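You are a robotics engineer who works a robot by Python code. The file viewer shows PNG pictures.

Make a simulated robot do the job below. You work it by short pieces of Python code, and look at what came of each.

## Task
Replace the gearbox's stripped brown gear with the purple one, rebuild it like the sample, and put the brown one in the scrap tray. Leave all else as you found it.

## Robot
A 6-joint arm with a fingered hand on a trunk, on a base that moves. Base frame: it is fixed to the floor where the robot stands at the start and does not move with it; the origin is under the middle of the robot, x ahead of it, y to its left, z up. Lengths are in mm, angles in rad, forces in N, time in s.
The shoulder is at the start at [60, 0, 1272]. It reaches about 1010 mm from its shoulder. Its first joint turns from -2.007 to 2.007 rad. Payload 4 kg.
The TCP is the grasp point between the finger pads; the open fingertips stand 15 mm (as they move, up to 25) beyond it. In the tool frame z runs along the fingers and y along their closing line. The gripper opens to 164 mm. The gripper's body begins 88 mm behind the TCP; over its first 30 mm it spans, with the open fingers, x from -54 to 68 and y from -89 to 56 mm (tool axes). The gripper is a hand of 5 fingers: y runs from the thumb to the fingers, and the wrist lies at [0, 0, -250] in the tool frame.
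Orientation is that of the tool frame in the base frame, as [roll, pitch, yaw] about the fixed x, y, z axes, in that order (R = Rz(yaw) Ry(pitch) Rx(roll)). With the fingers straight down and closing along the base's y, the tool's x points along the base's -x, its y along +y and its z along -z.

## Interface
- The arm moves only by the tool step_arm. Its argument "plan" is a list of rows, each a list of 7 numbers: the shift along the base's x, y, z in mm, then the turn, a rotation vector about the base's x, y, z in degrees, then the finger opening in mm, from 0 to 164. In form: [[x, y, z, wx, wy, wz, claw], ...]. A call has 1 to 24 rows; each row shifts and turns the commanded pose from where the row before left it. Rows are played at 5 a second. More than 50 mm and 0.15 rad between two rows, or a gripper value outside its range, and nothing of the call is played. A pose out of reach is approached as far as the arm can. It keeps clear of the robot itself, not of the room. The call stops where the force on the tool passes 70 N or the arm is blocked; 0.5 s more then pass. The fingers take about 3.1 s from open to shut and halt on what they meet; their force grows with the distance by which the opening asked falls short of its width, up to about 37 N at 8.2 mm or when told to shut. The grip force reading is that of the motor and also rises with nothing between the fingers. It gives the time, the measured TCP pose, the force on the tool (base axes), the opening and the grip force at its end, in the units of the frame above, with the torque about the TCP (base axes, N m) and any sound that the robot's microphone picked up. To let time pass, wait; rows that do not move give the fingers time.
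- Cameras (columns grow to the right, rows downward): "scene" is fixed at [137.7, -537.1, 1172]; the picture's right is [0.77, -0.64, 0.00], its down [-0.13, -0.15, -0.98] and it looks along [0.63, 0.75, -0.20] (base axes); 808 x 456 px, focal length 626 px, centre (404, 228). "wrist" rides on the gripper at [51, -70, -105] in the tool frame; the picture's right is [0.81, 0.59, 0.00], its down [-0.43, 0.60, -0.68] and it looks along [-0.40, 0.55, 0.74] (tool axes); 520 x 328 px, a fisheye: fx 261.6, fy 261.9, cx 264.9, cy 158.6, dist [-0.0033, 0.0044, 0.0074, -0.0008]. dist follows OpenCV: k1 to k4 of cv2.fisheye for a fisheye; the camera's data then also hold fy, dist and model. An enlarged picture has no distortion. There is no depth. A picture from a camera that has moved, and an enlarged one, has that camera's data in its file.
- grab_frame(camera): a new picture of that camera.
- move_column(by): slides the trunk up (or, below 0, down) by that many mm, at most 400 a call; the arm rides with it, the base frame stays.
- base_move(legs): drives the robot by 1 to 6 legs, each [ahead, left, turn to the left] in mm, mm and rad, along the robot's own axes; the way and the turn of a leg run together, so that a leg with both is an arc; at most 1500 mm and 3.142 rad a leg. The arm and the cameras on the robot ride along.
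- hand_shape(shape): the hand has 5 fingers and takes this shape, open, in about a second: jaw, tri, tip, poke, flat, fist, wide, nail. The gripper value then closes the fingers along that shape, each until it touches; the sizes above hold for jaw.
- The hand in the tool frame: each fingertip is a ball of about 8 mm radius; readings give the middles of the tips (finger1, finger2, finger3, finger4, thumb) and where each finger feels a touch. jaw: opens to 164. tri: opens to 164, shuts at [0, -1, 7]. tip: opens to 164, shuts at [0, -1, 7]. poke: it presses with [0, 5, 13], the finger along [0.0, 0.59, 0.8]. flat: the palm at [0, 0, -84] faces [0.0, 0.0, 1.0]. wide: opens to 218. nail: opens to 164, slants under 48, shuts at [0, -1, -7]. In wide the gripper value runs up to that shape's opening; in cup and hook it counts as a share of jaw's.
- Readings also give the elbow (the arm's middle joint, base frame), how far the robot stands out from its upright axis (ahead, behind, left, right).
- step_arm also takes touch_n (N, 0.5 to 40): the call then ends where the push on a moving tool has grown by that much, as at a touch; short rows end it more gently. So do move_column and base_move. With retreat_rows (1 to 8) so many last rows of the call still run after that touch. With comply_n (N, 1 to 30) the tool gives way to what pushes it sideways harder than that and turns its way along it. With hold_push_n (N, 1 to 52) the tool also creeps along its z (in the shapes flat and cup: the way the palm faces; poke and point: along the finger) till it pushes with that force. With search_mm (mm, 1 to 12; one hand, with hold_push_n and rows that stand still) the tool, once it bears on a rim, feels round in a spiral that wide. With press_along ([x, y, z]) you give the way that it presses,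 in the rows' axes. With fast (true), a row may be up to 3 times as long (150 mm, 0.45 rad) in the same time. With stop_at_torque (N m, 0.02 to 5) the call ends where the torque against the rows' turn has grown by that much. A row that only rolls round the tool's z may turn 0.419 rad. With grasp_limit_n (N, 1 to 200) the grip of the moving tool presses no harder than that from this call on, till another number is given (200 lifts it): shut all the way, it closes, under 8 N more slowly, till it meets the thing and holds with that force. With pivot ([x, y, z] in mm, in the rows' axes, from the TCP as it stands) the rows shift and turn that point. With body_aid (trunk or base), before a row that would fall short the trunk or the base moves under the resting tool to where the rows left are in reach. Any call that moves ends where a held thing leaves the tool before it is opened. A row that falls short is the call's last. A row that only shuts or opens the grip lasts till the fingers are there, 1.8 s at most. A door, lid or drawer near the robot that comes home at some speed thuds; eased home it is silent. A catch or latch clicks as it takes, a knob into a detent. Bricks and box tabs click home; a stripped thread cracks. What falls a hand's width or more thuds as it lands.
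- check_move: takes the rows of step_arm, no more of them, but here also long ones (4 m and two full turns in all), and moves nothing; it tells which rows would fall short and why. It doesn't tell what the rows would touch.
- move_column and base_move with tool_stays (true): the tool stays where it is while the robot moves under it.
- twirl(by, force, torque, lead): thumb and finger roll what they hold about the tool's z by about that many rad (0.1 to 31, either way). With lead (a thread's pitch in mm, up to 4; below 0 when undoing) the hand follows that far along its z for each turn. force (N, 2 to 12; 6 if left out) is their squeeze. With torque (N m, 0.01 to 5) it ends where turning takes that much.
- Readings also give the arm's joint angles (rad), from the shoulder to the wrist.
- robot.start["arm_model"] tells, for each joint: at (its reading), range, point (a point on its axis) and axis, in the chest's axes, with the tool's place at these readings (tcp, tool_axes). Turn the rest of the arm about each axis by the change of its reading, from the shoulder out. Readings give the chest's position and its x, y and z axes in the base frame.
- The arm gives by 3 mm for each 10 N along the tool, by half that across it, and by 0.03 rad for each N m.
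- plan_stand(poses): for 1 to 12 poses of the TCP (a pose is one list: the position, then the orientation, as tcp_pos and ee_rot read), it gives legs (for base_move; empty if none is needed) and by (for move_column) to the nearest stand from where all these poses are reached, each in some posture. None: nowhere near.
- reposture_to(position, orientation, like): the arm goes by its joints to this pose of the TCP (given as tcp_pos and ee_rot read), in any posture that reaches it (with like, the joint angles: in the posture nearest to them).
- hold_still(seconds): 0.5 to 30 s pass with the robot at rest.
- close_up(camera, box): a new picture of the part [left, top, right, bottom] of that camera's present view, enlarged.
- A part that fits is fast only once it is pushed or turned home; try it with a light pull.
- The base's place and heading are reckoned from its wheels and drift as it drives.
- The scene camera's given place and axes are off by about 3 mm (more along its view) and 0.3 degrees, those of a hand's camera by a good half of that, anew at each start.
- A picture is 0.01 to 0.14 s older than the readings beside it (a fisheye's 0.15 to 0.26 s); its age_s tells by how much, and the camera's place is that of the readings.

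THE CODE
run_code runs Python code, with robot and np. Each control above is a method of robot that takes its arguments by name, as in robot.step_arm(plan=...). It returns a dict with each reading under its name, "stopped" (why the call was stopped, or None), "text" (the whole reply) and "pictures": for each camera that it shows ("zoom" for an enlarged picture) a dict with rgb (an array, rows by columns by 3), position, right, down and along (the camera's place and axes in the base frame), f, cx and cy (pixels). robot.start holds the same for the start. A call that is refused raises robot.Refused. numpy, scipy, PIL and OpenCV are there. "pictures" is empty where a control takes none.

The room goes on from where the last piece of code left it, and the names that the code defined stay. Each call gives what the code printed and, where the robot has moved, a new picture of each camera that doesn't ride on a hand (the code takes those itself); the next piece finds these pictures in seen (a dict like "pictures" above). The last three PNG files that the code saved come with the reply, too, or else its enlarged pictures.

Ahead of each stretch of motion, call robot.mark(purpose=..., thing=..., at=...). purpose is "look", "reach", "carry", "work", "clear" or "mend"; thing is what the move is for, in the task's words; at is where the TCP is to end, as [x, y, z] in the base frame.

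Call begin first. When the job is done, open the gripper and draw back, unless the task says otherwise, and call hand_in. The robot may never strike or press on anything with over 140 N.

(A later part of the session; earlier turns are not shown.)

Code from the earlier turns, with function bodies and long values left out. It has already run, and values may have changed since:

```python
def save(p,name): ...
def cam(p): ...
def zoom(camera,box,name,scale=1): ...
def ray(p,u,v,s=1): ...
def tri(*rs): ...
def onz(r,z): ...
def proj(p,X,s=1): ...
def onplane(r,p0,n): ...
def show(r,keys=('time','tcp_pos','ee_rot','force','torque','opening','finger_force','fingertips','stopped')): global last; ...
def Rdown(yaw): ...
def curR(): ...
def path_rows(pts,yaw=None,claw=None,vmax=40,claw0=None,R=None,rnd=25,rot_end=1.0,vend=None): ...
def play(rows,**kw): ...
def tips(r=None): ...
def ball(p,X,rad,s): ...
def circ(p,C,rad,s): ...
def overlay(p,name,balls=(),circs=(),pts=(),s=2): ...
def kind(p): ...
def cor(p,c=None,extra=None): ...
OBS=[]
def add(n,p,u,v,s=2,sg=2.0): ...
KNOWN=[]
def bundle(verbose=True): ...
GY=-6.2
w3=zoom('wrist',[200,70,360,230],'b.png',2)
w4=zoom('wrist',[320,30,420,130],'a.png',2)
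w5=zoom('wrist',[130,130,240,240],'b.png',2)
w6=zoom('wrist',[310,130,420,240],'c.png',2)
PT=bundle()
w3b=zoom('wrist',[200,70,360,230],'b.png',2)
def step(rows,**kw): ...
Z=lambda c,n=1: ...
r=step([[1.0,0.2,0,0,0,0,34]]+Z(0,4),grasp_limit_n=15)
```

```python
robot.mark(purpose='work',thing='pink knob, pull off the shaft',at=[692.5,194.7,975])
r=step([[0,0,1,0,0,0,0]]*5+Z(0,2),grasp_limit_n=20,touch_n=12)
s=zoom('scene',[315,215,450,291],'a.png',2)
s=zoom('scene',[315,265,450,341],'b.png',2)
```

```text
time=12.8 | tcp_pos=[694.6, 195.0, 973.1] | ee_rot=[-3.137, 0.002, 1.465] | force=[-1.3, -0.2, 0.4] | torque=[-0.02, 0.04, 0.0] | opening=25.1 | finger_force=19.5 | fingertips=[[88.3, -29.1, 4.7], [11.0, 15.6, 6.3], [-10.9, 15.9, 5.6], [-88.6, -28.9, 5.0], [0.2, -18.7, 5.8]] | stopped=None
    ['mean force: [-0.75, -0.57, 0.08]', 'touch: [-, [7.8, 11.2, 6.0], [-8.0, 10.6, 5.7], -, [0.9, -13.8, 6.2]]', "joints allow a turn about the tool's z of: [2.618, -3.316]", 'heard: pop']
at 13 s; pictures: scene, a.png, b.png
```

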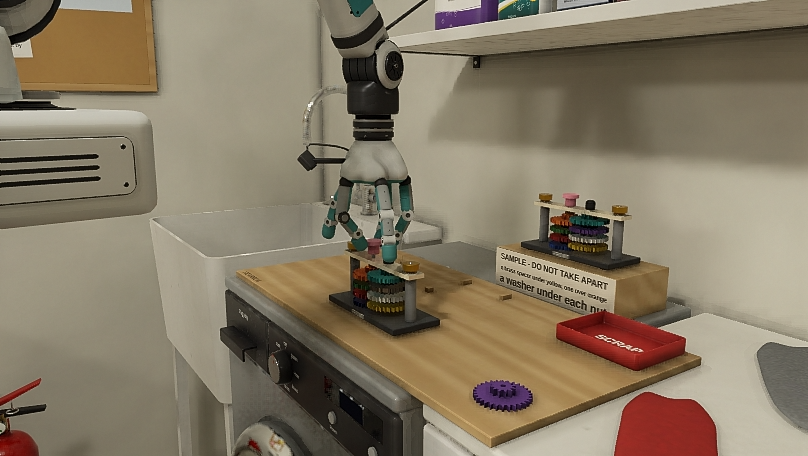

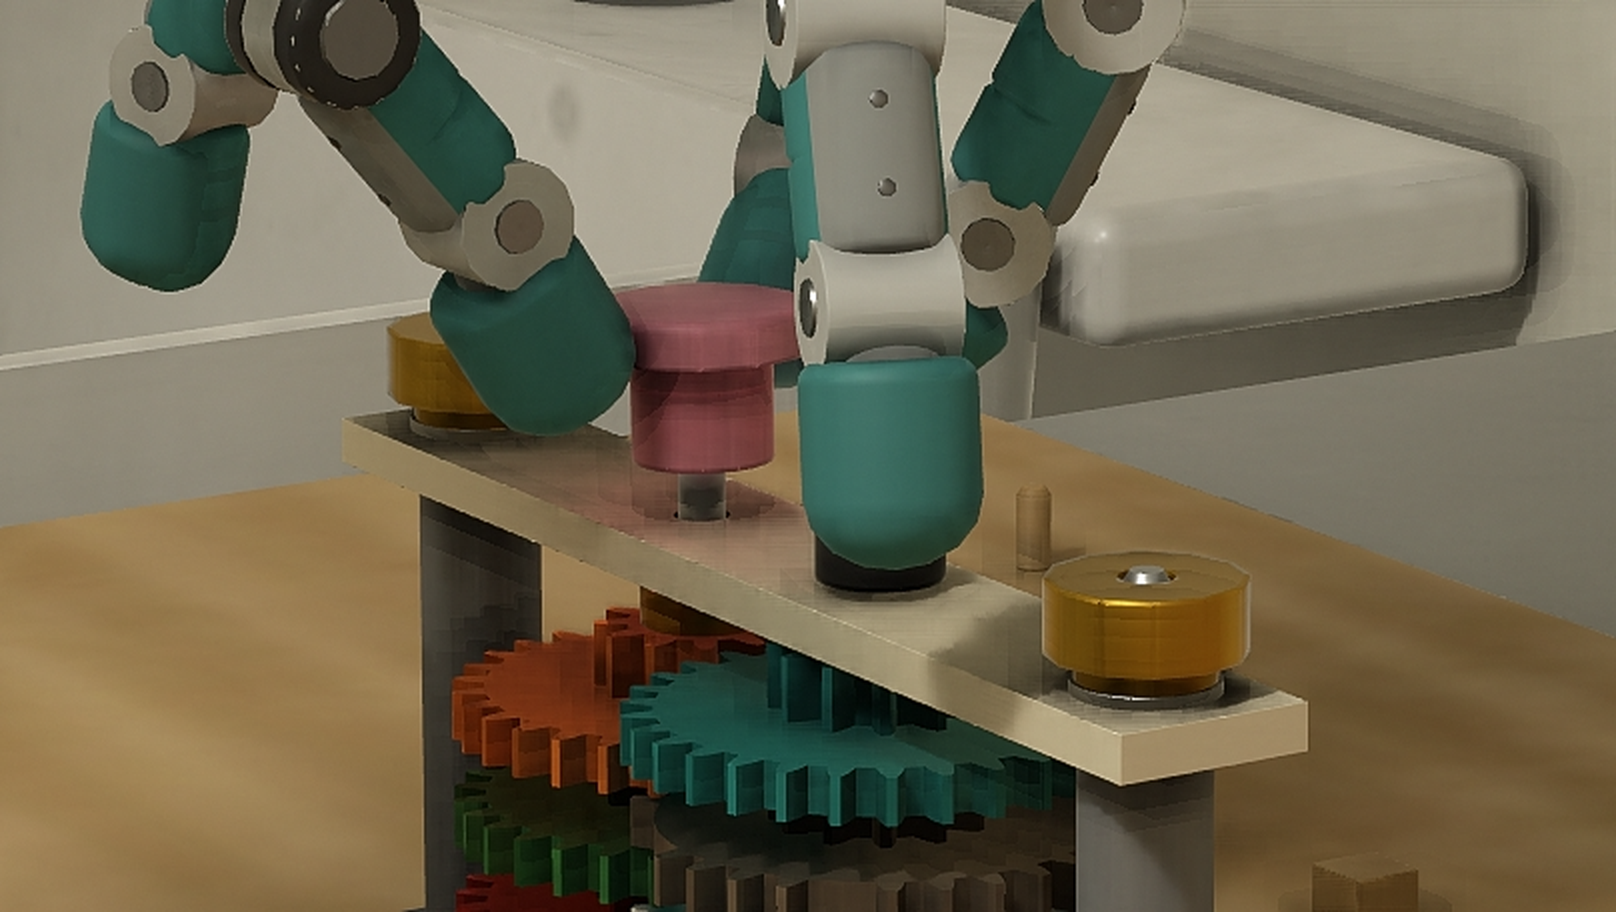

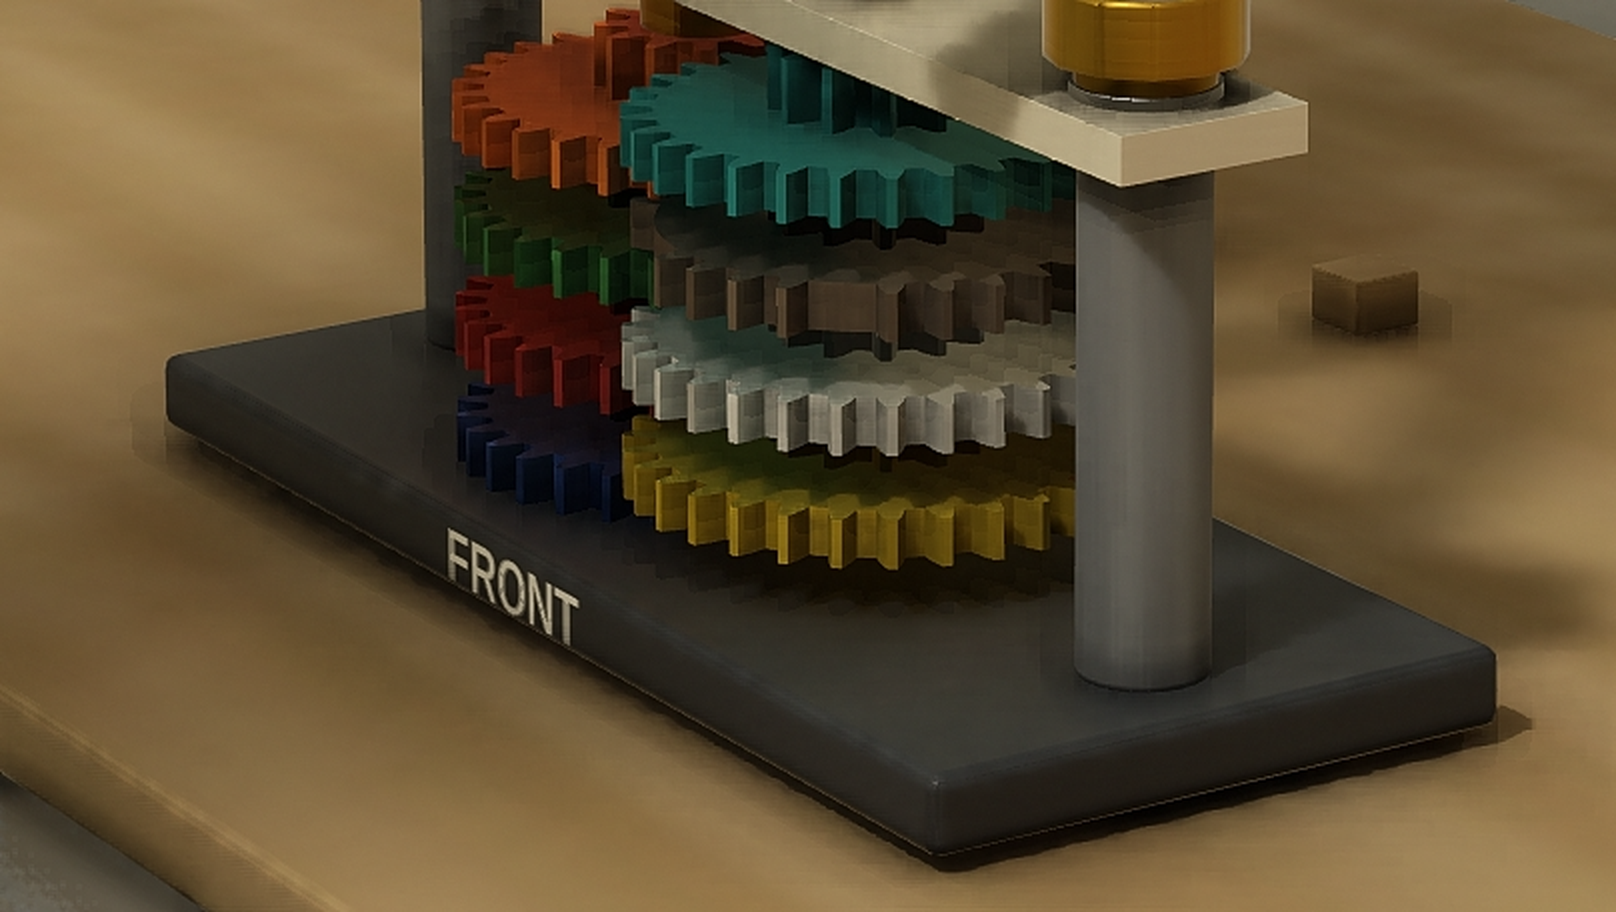

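```python
G=np.array([690.7,174.3]); U=np.array([np.cos(np.radians(GY)),np.sin(np.radians(GY))]); V=np.array([-U[1],U[0]])
def uv(u,v,z): return np.r_[G+u*U+v*V,z]
cmd=np.array([692.8,195.0,972.5]); cyaw=GY; LOG=[]
def rows_for(pts,yaw=None,claw=None,claw0=None,vmax=40,rnd=25,rot_end=1.0,tail=2):
    P=[cmd.copy()]+[np.array(p,float) for p in pts]; Q=[P[0]]
    for i in range(1,len(P)-1):
        a,b,c=P[i-1],P[i],P[i+1]
        r1=min(rnd,np.linalg.norm(b-a)/2);r2=min(rnd,np.linalg.norm(c-b)/2)
        s=b+(a-b)/max(np.linalg.norm(b-a),1e-6)*r1;e=b+(c-b)/max(np.linalg.norm(c-b),1e-6)*r2
        for t in np.linspace(0,1,9): Q.append((1-t)**2*s+2*t*(1-t)*b+t*t*e)
    Q.append(P[-1]);Q=np.array(Q)
    L=np.r_[0,np.cumsum(np.linalg.norm(np.diff(Q,axis=0),axis=1)+1e-9)]
    dy=0 if yaw is None else yaw-cyaw
    n=int(max(2,np.ceil(L[-1]/vmax*1.35),np.ceil(abs(dy)/8*1.35/rot_end)))
    t=np.linspace(0,1,n+1)
    def prof(t):
        t=np.clip(t,0,1);a=0.25;v=1/(1-a)
        return np.where(t<a,v*t*t/(2*a),np.where(t>1-a,1-v*(1-t)**2/(2*a),v*(t-a/2)))
    s=prof(t);sr=prof(t/rot_end)
    X=np.column_stack([np.interp(s*L[-1],L,Q[:,k]) for k in range(3)])
    rows=[[*(X[i+1]-X[i]),0,0,dy*(sr[i+1]-sr[i]),claw if claw0 is None else claw0+(claw-claw0)*min(1,(i+1)/n*1.5)] for i in range(n)]
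    return rows+Z(claw,tail)
def run(rows,quiet=False,**kw):
    global cmd,cyaw,last
    rows=[[float(x) for x in r] for r in rows]
    for i in range(0,len(rows),24):
        ch=rows[i:i+24]; r=robot.step_arm(plan=ch,**kw); last=r
        if r['stopped'] or 'hold_push_n' in kw or 'comply_n' in kw:
            if r['stopped']: cmd=np.array(r['tcp_pos'],float); print('STOPPED',r['stopped']); break
        cmd=cmd+np.sum(ch,axis=0)[:3]; cyaw+=np.sum(ch,axis=0)[5]
    brief(r); return r
def brief(r):
    global last
    last=r
    ex=[l for l in r['text'].split('\n') if not any(l.startswith(k) for k in ('time','tcp_pos','ee_rot','force:','torque:','opening','finger_force','shape','fingertips','joint','elbow','trunk','robot x','stands out','chest'))]
    print(f"t={r['time']} tcp={r['tcp_pos']} cmd={cmd.round(1).tolist()} rot={r['ee_rot']} F={r['force']} T={r['torque']} open={r['opening']} ff={r['finger_force']}\n   tips={r['fingertips']}\n   {ex}")
def go(pts,claw,**kw):
    a={k:kw.pop(k) for k in ('yaw','claw0','vmax','rnd','rot_end','tail') if k in kw}
    return run(rows_for(pts,claw=claw,**a),**kw)
PINK_ON=np.array([692.8,195.0,967.5])
park_pink=uv(-62,150,883)
robot.mark(purpose='carry',thing='pink knob',at=park_pink.tolist())
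r=go([cmd+[0,0,20]],0,vmax=8)
s=zoom('scene',[315,215,450,291],'a.png',2)
wk=zoom('wrist',[200,70,360,230],'b.png',2)
```

```text
t=14.1 tcp=[693.7, 193.9, 992.9] cmd=[692.8, 195.0, 992.5] rot=[-3.137, 0.002, 1.465] F=[-0.1, -0.1, -0.4] T=[-0.02, -0.02, 0.02] open=25.1 ff=19.5
   tips=[[88.3, -29.1, 4.7], [11.0, 15.6, 6.3], [-10.9, 15.9, 5.6], [-88.6, -28.9, 5.0], [0.2, -18.7, 5.8]]
   ['mean force: [0.05, 0.43, -0.84]', 'touch: [-, [7.7, 12.2, 5.7], [-7.9, 11.3, 6.7], -, [1.2, -14.2, 6.0]]']
at 14 s; pictures: scene, a.png, b.png
```

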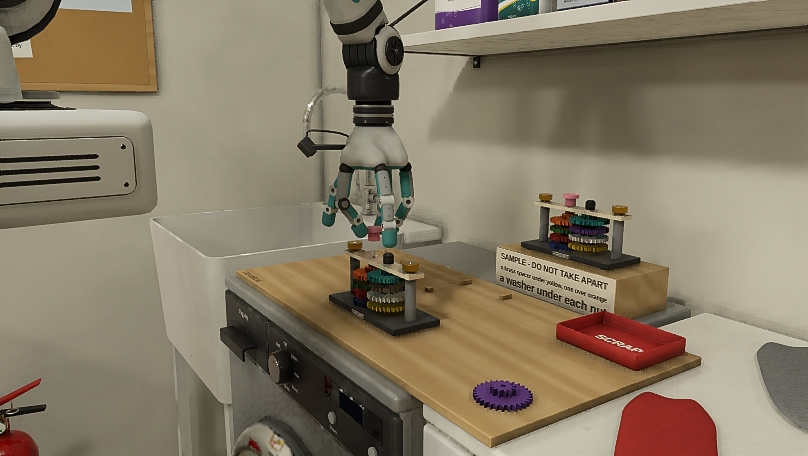

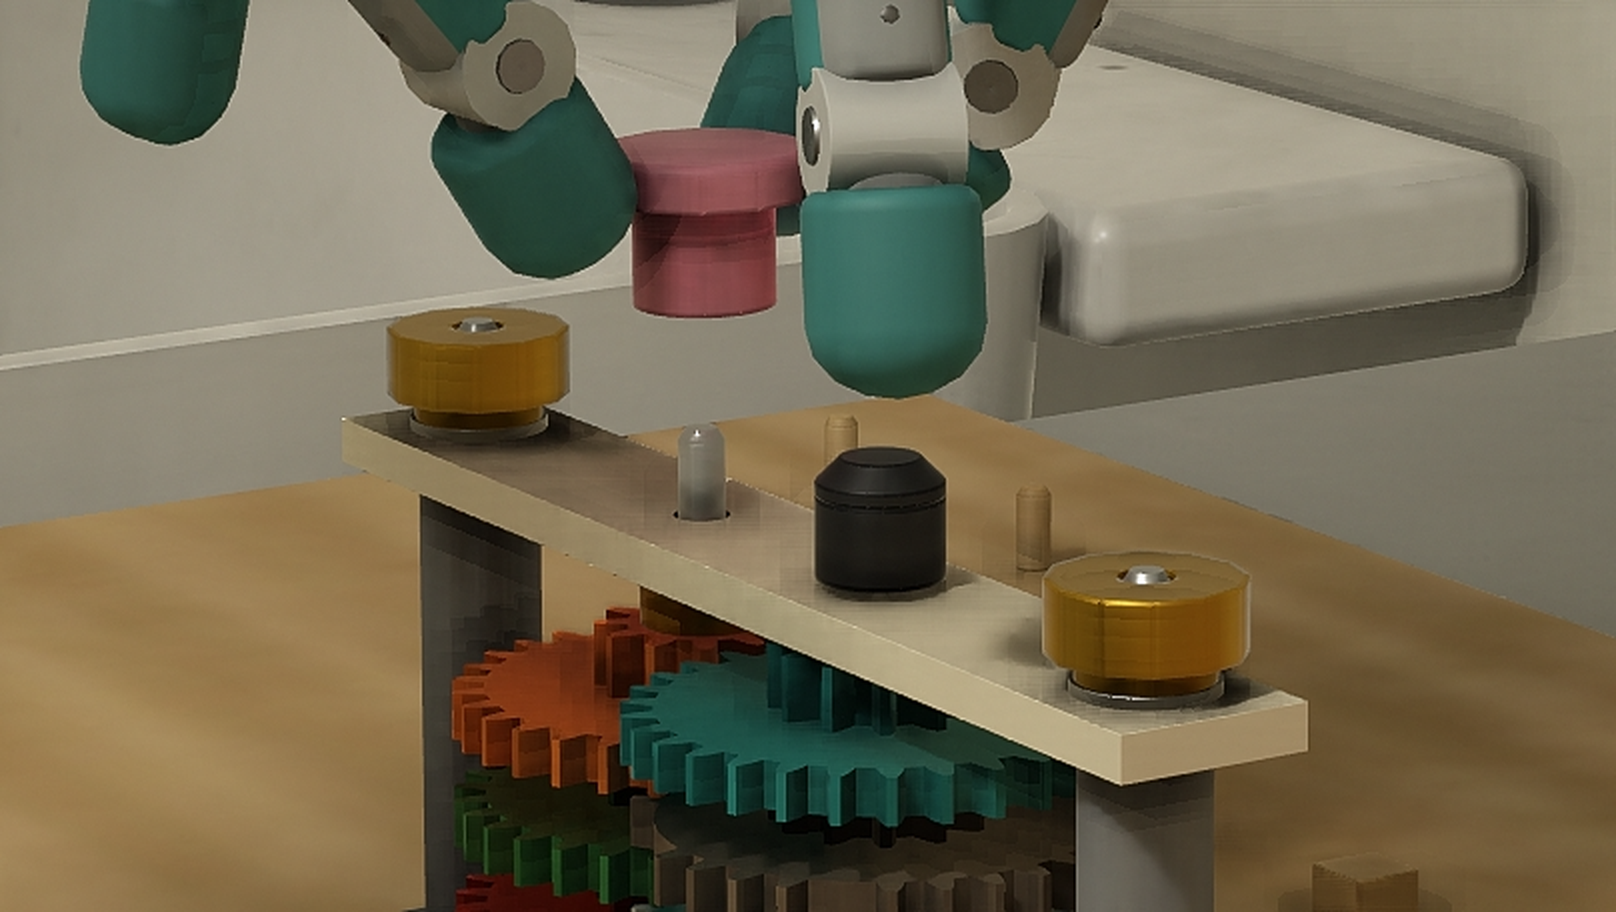

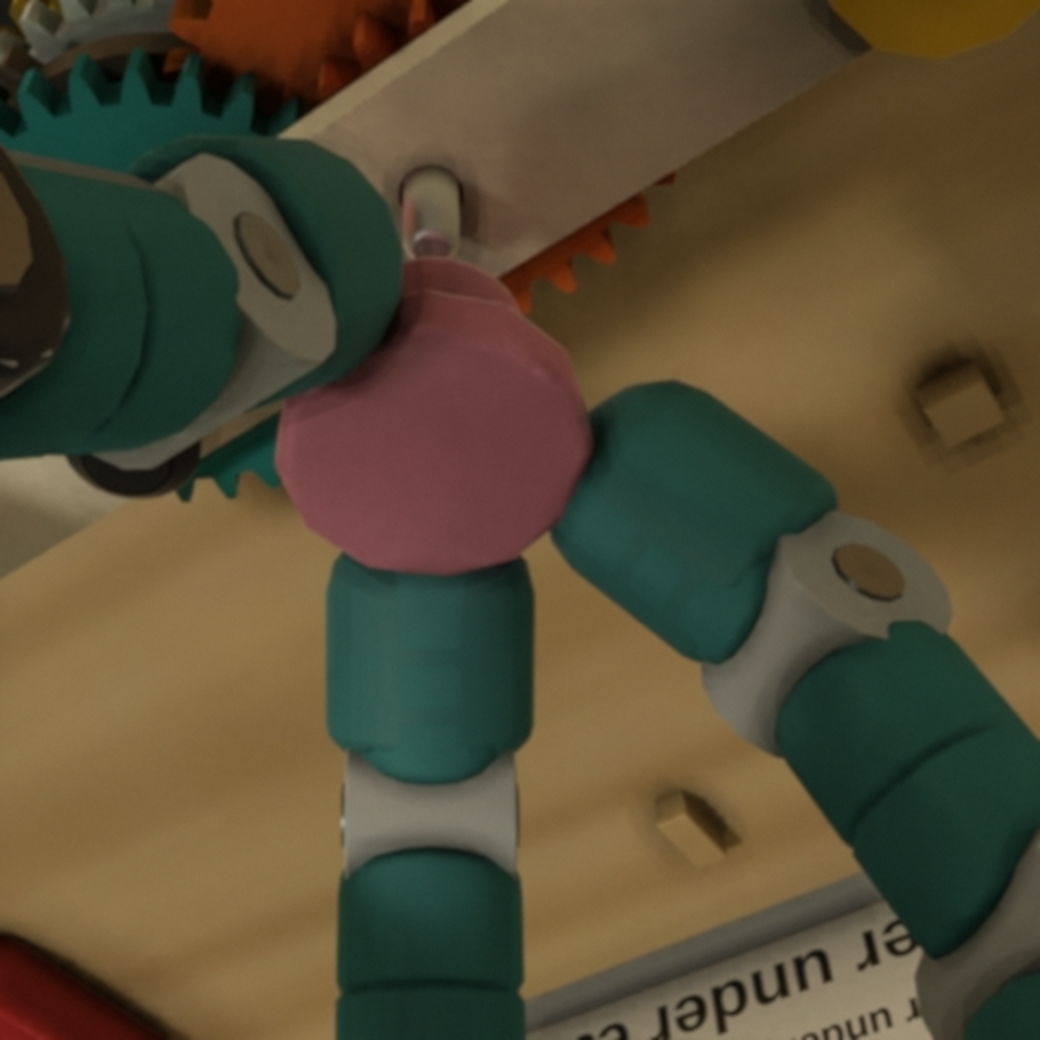

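```python
REF={'pink':wk}
park_pink=uv(-60,162,883)
robot.mark(purpose='carry',thing='pink knob',at=park_pink.tolist())
r=go([uv(-60,162,992),uv(-60,162,893)],0,rnd=35,tail=0)
r=run([[0,0,-2,0,0,0,0]]*9,touch_n=2.5)
s=zoom('scene',[255,215,390,320],'a.png',2)
```

```text
t=16.4 tcp=[647.6, 342.4, 893.3] cmd=[648.5, 341.8, 893.0] rot=[3.14, 0.0, 1.465] F=[0.5, 0.3, -0.2] T=[0.03, -0.02, -0.03] open=25.1 ff=20.1
   tips=[[88.3, -29.1, 4.7], [11.3, 14.6, 6.0], [-10.9, 15.9, 5.6], [-88.6, -28.9, 5.0], [0.2, -18.7, 5.8]]
   ['touch: [-, [8.9, 11.3, 5.4], [-8.5, 10.8, 5.4], -, [0.8, -14.1, 5.8]]']
STOPPED stopped in row 7: the force on the tool changed by as much as was asked; the commanded pose now lies on the row's line, as far along as the tool got
t=18.2 tcp=[649.2, 340.9, 883.3] cmd=[649.2, 340.9, 883.3] rot=[3.14, 0.0, 1.465] F=[0.0, 0.6, 0.9] T=[0.02, -0.01, -0.04] open=25.0 ff=20.1
   tips=[[88.3, -29.1, 4.7], [11.3, 14.6, 6.0], [-10.9, 16.0, 5.8], [-88.6, -28.9, 5.0], [0.2, -18.7, 5.8]]
   ['touch: [-, [7.9, 11.4, 5.3], [-9.2, 10.5, 6.7], -, [1.5, -13.7, 5.7]]', "stopped in row 7: the force on the tool changed by as much as was asked; the commanded pose now lies on the row's line, as far along as the tool got"]
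at 18 s; pictures: scene, a.png
```

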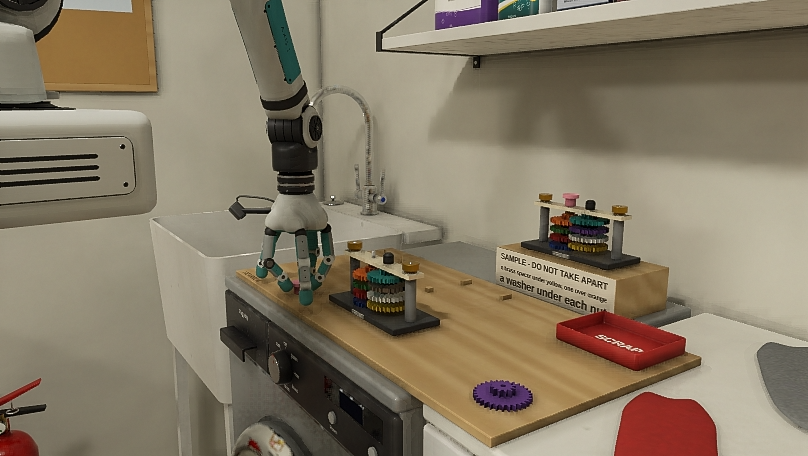

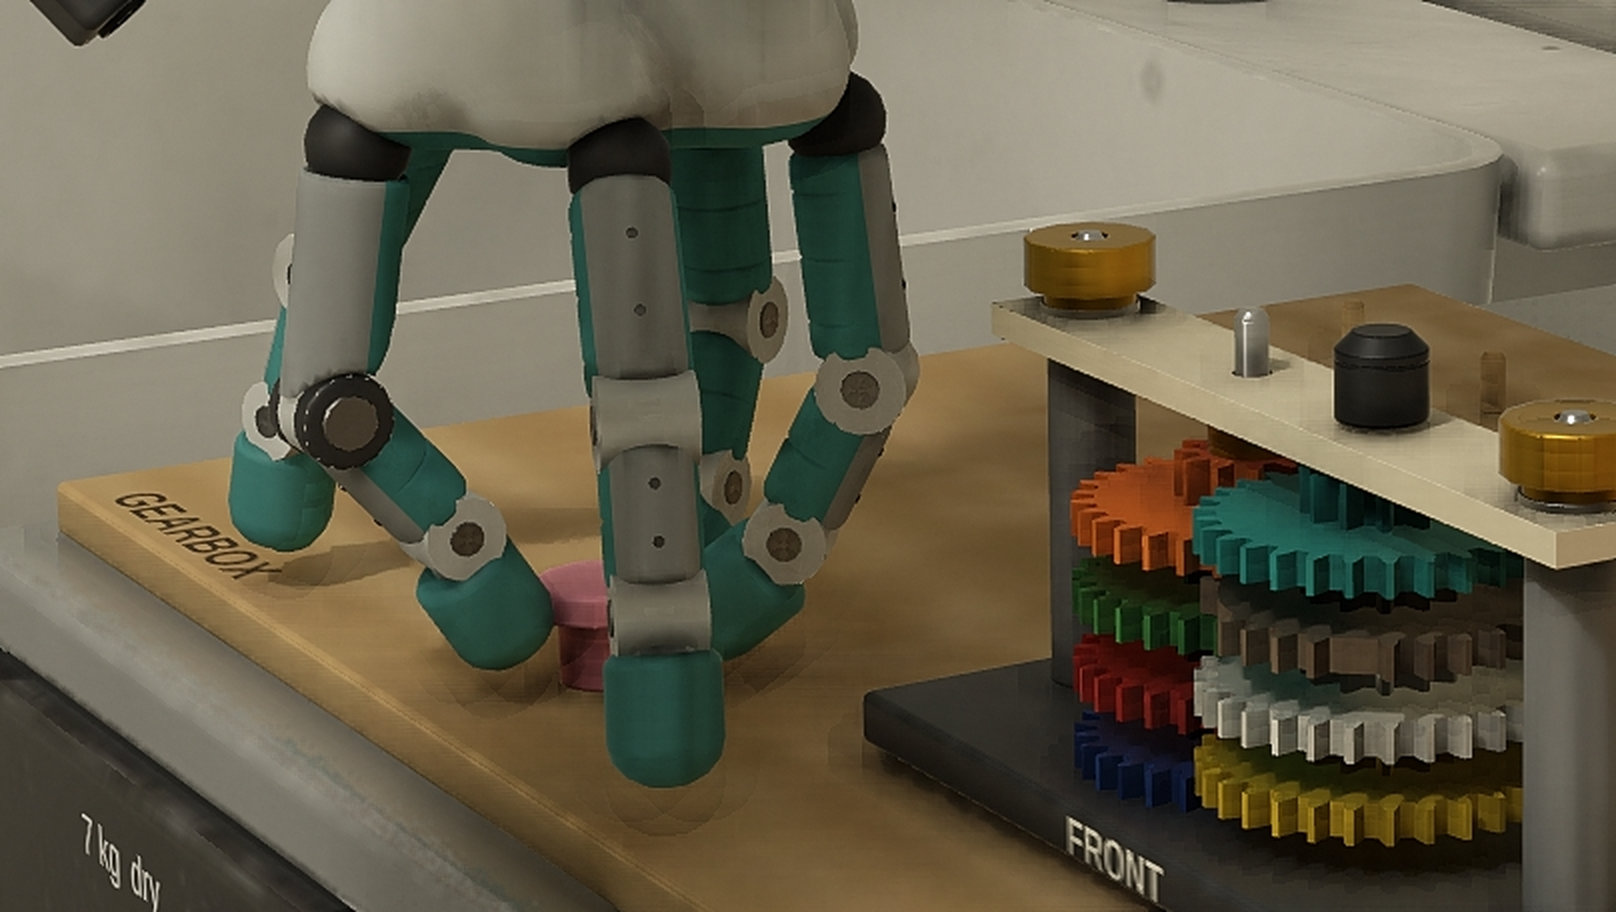

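```python
def run(rows,quiet=False,**kw):
    global cmd,cyaw,last
    import re
    rows=[[float(x) for x in r] for r in rows]
    for i in range(0,len(rows),24):
        ch=np.array(rows[i:i+24]); r=robot.step_arm(plan=ch.tolist(),**kw); last=r
        m=np.array(r['tcp_pos'],float)
        if r['stopped']:
            k=re.search(r'row (\d+)',r['stopped']); k=int(k.group(1)) if k else len(ch)
            P=np.vstack([cmd,cmd+np.cumsum(ch[:k,:3],axis=0)]); best=(1e9,cmd)
            for a,b in zip(P[:-1],P[1:]):
                d=b-a; t=np.clip((m-a)@d/max(d@d,1e-9),0,1); q=a+t*d
                if np.linalg.norm(q-m)<best[0]: best=(np.linalg.norm(q-m),q)
            cmd=best[1]
            if np.abs(ch[:,5]).sum()>0: cyaw=np.degrees(r['ee_rot'][2])-90-0.14
            break
        cmd=cmd+ch.sum(0)[:3]; cyaw+=ch.sum(0)[5]
    brief(r); return r
cmd=np.array([648.5,341.8,883.3]); PARK={'pink':cmd.copy()}
BLACK_ON=np.r_[PINK_ON[:2]-42*V,959.5]
robot.mark(purpose='clear',thing='pink knob',at=(cmd+[0,0,40]).tolist())
r=run(Z(42))
robot.mark(purpose='reach',thing='black cap',at=BLACK_ON.tolist())
r=go([np.r_[cmd[:2],992],np.r_[BLACK_ON[:2],992],BLACK_ON+[0,0,8]],42,rnd=25,tail=0)
r=go([BLACK_ON],32,vmax=6,tail=3)
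w=zoom('wrist',[200,70,360,230],'b.png',2)
s=zoom('scene',[280,225,430,310],'a.png',2)
```

```text
t=19.9 tcp=[649.4, 340.9, 883.1] cmd=[648.5, 341.8, 883.3] rot=[3.138, 0.0, 1.465] F=[-0.3, 0.2, 0.2] T=[-0.01, -0.03, 0.0] open=42.5 ff=0.0
   tips=[[112.5, -36.6, -10.0], [16.7, 24.0, 7.4], [-16.7, 23.2, 7.1], [-112.0, -36.2, -10.3], [-0.3, -28.5, 6.1]]
   ['mean force: [0.03, -0.08, 0.83]']
t=22.6 tcp=[689.9, 151.8, 966.0] cmd=[688.3, 153.2, 967.5] rot=[3.138, 0.0, 1.465] F=[0.0, -0.4, -0.5] T=[-0.01, -0.03, -0.04] open=42.5 ff=0.1
   tips=[[112.6, -36.5, -11.3], [16.7, 24.0, 7.4], [-16.7, 23.2, 7.1], [-112.8, -35.9, -11.0], [-0.3, -28.5, 6.1]]
   []
t=23.8 tcp=[688.6, 152.3, 958.6] cmd=[688.3, 153.2, 959.5] rot=[3.138, 0.0, 1.465] F=[-1.1, 0.1, -0.8] T=[0.0, -0.03, -0.05] open=32.8 ff=0.1
   tips=[[111.9, -35.6, -11.0], [14.0, 19.2, 6.4], [-13.4, 19.2, 6.3], [-110.4, -35.9, -9.3], [0.1, -24.2, 6.0]]
   ['mean force: [0.01, -0.42, -0.04]']
at 24 s; pictures: scene, b.png, a.png
```

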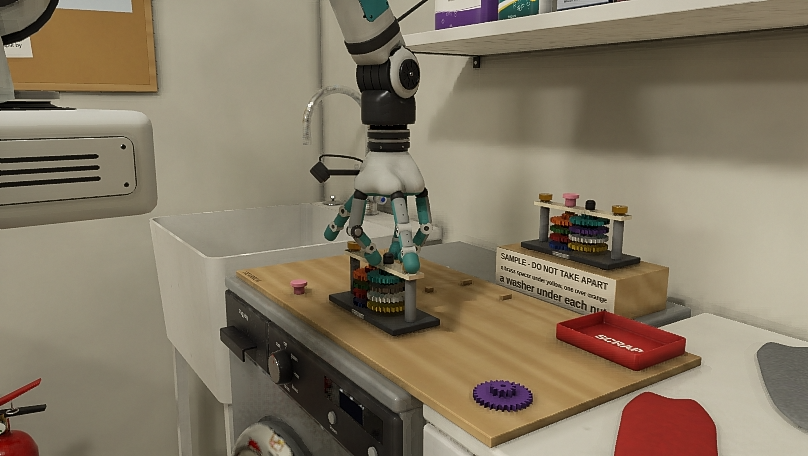

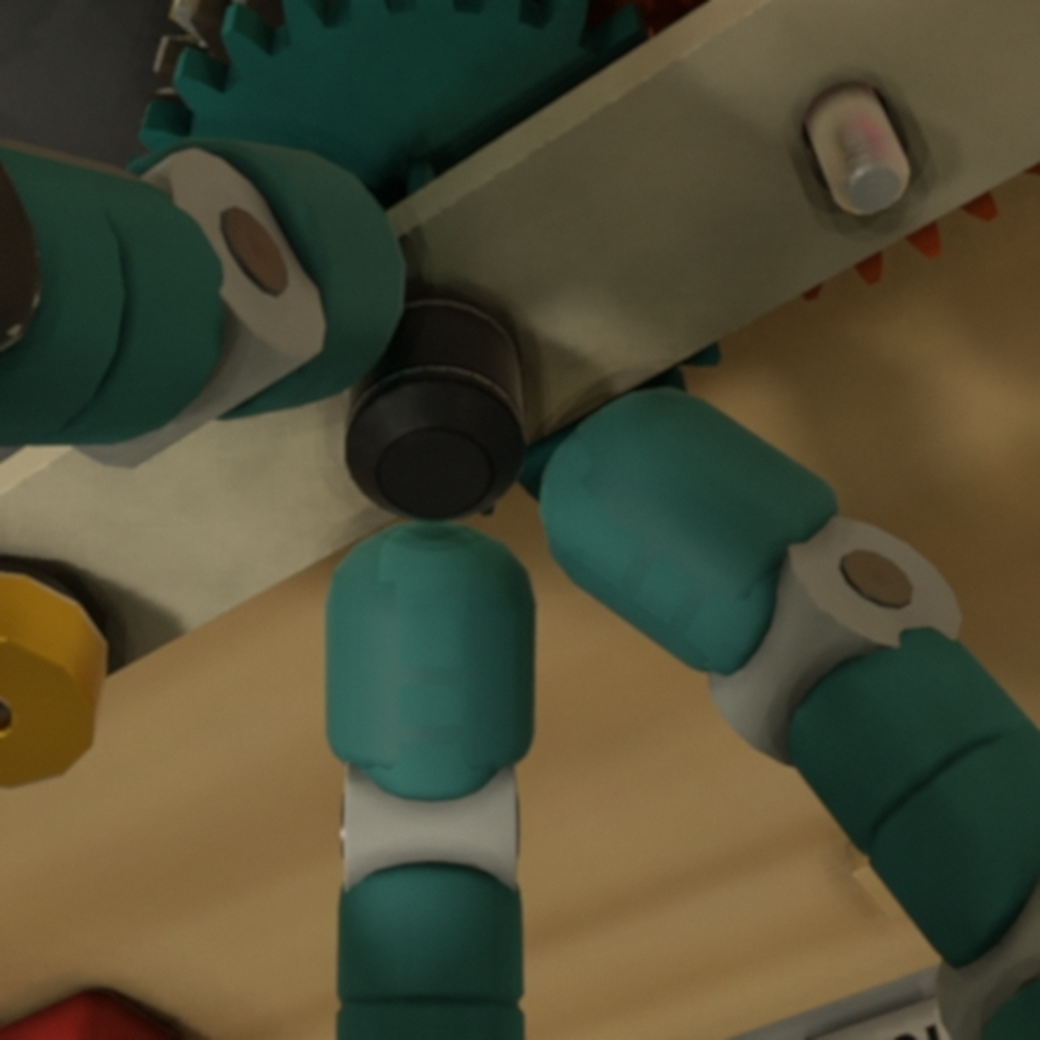

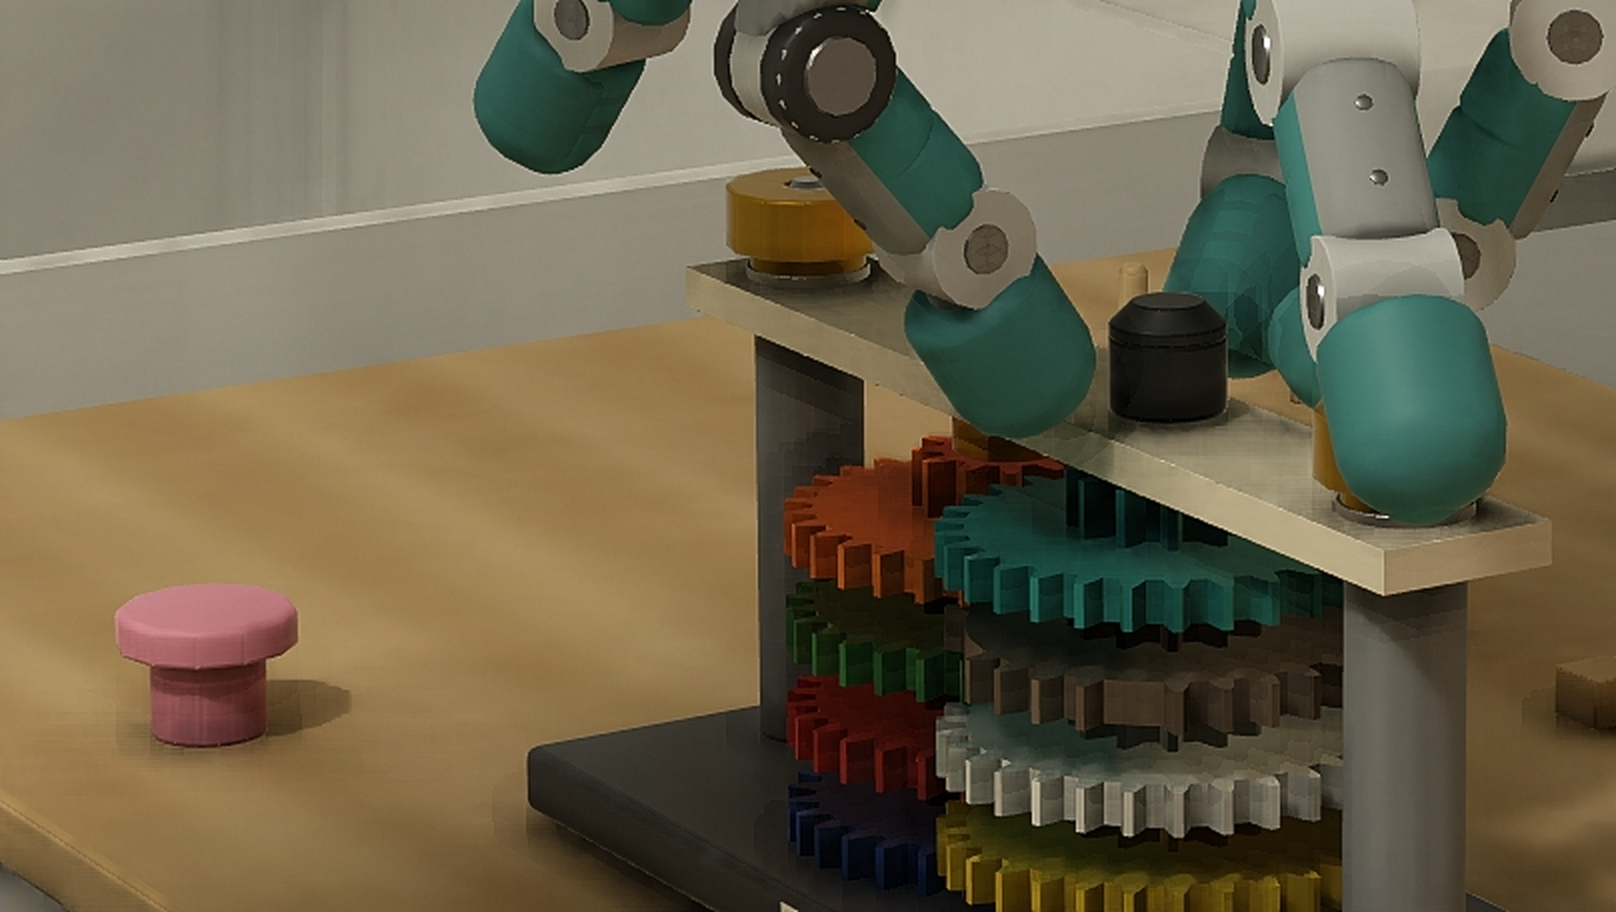

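```python
r=run(Z(0,3),grasp_limit_n=20)
REF['black_grip']=zoom('wrist',[200,70,360,230],'b.png',2)
robot.mark(purpose='work',thing='black cap, pull off the shaft',at=(BLACK_ON+[0,0,25]).tolist())
r=run([[0,0,1.25,0,0,0,0]]*4,touch_n=14)
if not r['stopped']:
    r=go([cmd+[0,0,20]],0,vmax=8)
REF['black']=zoom('wrist',[200,70,360,230],'c.png',2)
s=zoom('scene',[315,215,450,291],'a.png',2)
```

```text
t=25.7 tcp=[688.4, 151.6, 958.2] cmd=[688.3, 153.2, 959.5] rot=[-3.141, 0.0, 1.465] F=[-2.3, 0.8, 0.1] T=[0.04, 0.09, 0.03] open=13.6 ff=7.7
   tips=[[102.3, -33.1, -1.5], [8.3, 12.4, 5.9], [-8.0, 12.2, 3.6], [-101.3, -33.4, -0.1], [-0.4, -12.2, 5.3]]
   ['mean force: [-0.81, 0.28, 0.07]', 'touch: [-, [10.2, 7.7, 15.0], -, -, [1.5, -13.3, 15.3]]']
t=27.0 tcp=[689.3, 151.4, 964.7] cmd=[688.3, 153.2, 964.5] rot=[3.14, 0.0, 1.465] F=[-3.4, -0.3, -0.9] T=[0.02, 0.07, 0.01] open=12.5 ff=16.7
   tips=[[95.8, -31.0, 0.8], [7.1, 12.0, 6.1], [-7.6, 10.2, 3.5], [-96.5, -30.9, 0.0], [0.0, -10.4, 5.3]]
   ['touch: [-, [4.2, 7.6, 4.6], [-4.1, 5.9, 3.8], -, [1.4, -7.0, 6.6]]', 'heard: pop']
t=28.4 tcp=[690.0, 153.6, 985.2] cmd=[688.3, 153.2, 984.5] rot=[3.138, 0.0, 1.465] F=[0.5, -0.5, 0.7] T=[0.0, -0.02, 0.06] open=12.2 ff=14.2
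   tips=[[89.2, -28.5, 4.5], [7.1, 12.0, 6.1], [-7.3, 10.9, 4.3], [-87.6, -28.7, 4.8], [-0.4, -10.2, 5.8]]
   ['mean force: [0.21, 0.25, 0.15]', 'touch: [-, [5.5, 7.3, 5.2], [-3.7, 6.7, 4.4], -, [0.9, -7.0, 4.9]]']
at 28 s; pictures: scene, b.png, c.png, a.png
```

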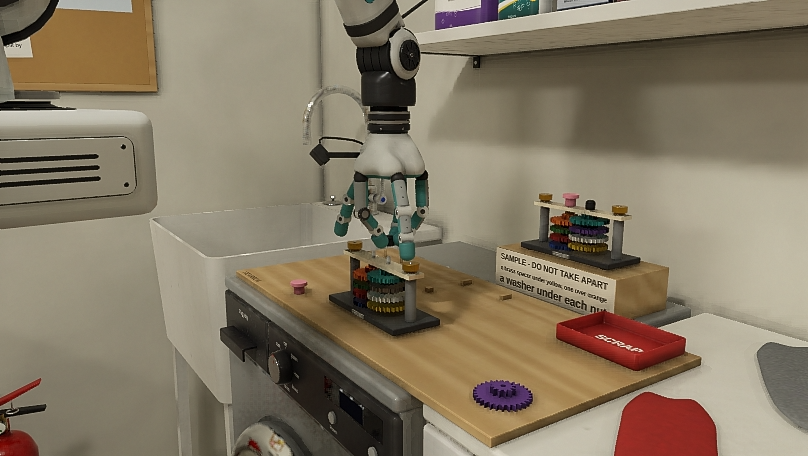

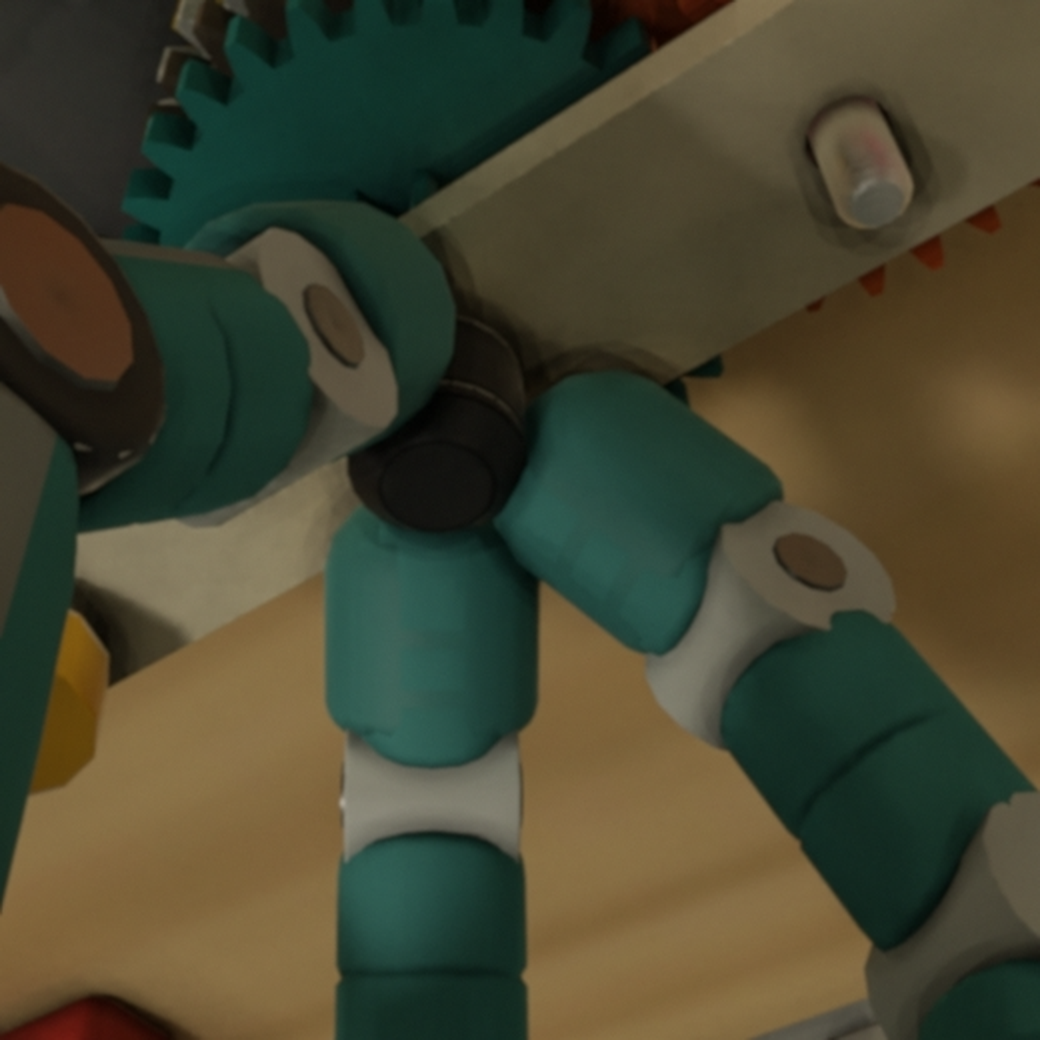

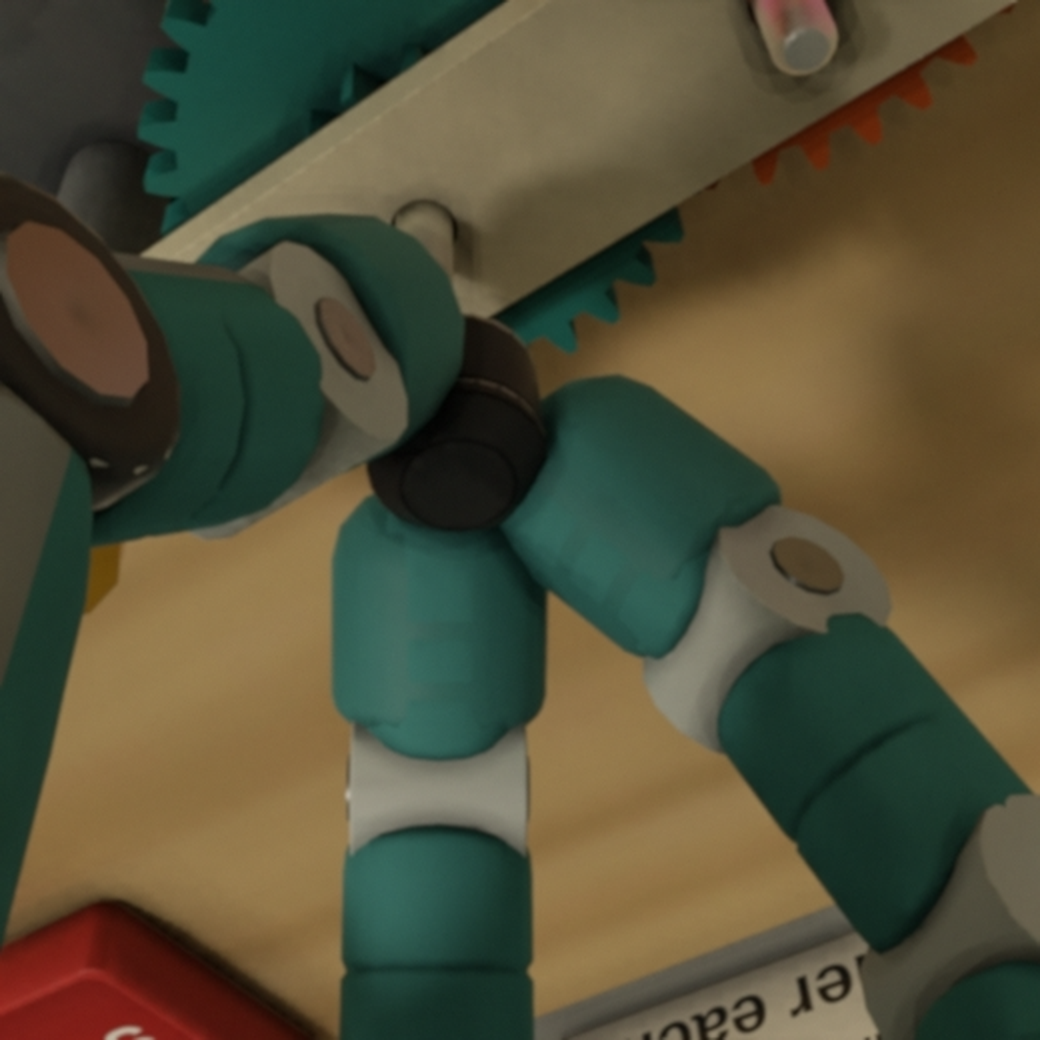

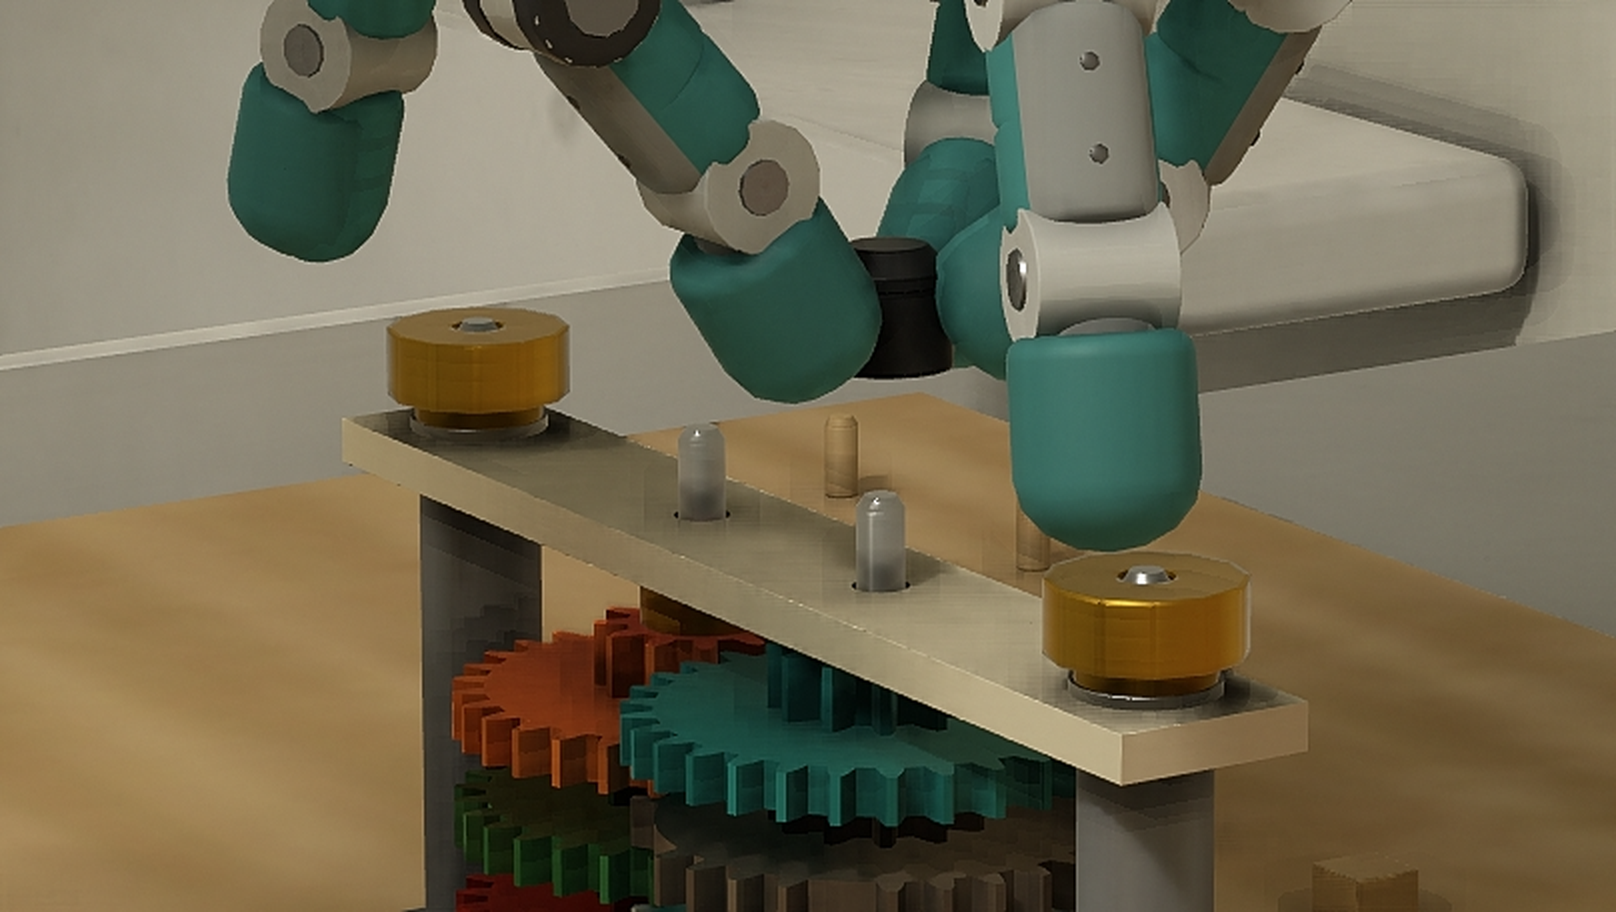

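```python
p=uv(-5,225,875)
robot.mark(purpose='carry',thing='black cap',at=p.tolist())
r=go([np.r_[p[:2],988],p+[0,0,7]],0,rnd=30,tail=0)
r=run([[0,0,-2,0,0,0,0]]*6,touch_n=2.5)
PARK['black']=cmd.copy()
s=zoom('scene',[255,215,390,320],'a.png',2)
```

```text
t=31.1 tcp=[710.9, 397.0, 881.1] cmd=[710.0, 398.5, 882.0] rot=[3.14, 0.0, 1.465] F=[-0.5, -0.4, -0.3] T=[-0.02, -0.01, 0.02] open=12.4 ff=14.1
   tips=[[89.2, -28.5, 4.5], [7.6, 10.7, 5.0], [-5.8, 9.6, 2.9], [-87.6, -28.7, 4.8], [0.0, -10.8, 6.4]]
   ['touch: [-, [5.8, 7.1, 5.0], [-3.4, 6.1, 3.4], -, [0.9, -7.8, 6.0]]']
t=32.3 tcp=[711.4, 397.4, 878.1] cmd=[710.0, 398.5, 878.1] rot=[3.14, 0.0, 1.465] F=[-1.3, 1.2, 0.6] T=[0.02, 0.04, 0.01] open=12.9 ff=16.9
   tips=[[89.2, -28.5, 4.5], [7.2, 11.1, 5.6], [-5.8, 9.6, 2.9], [-87.6, -28.7, 4.8], [0.0, -10.8, 6.4]]
   ['touch: [-, [6.1, 6.1, 4.7], [-4.0, 5.8, 3.2], -, [0.8, -6.7, 5.3]]', "stopped in row 4: the force on the tool changed by as much as was asked; the commanded pose now lies on the row's line, as far along as the tool got"]
at 32 s; pictures: scene, a.png
```

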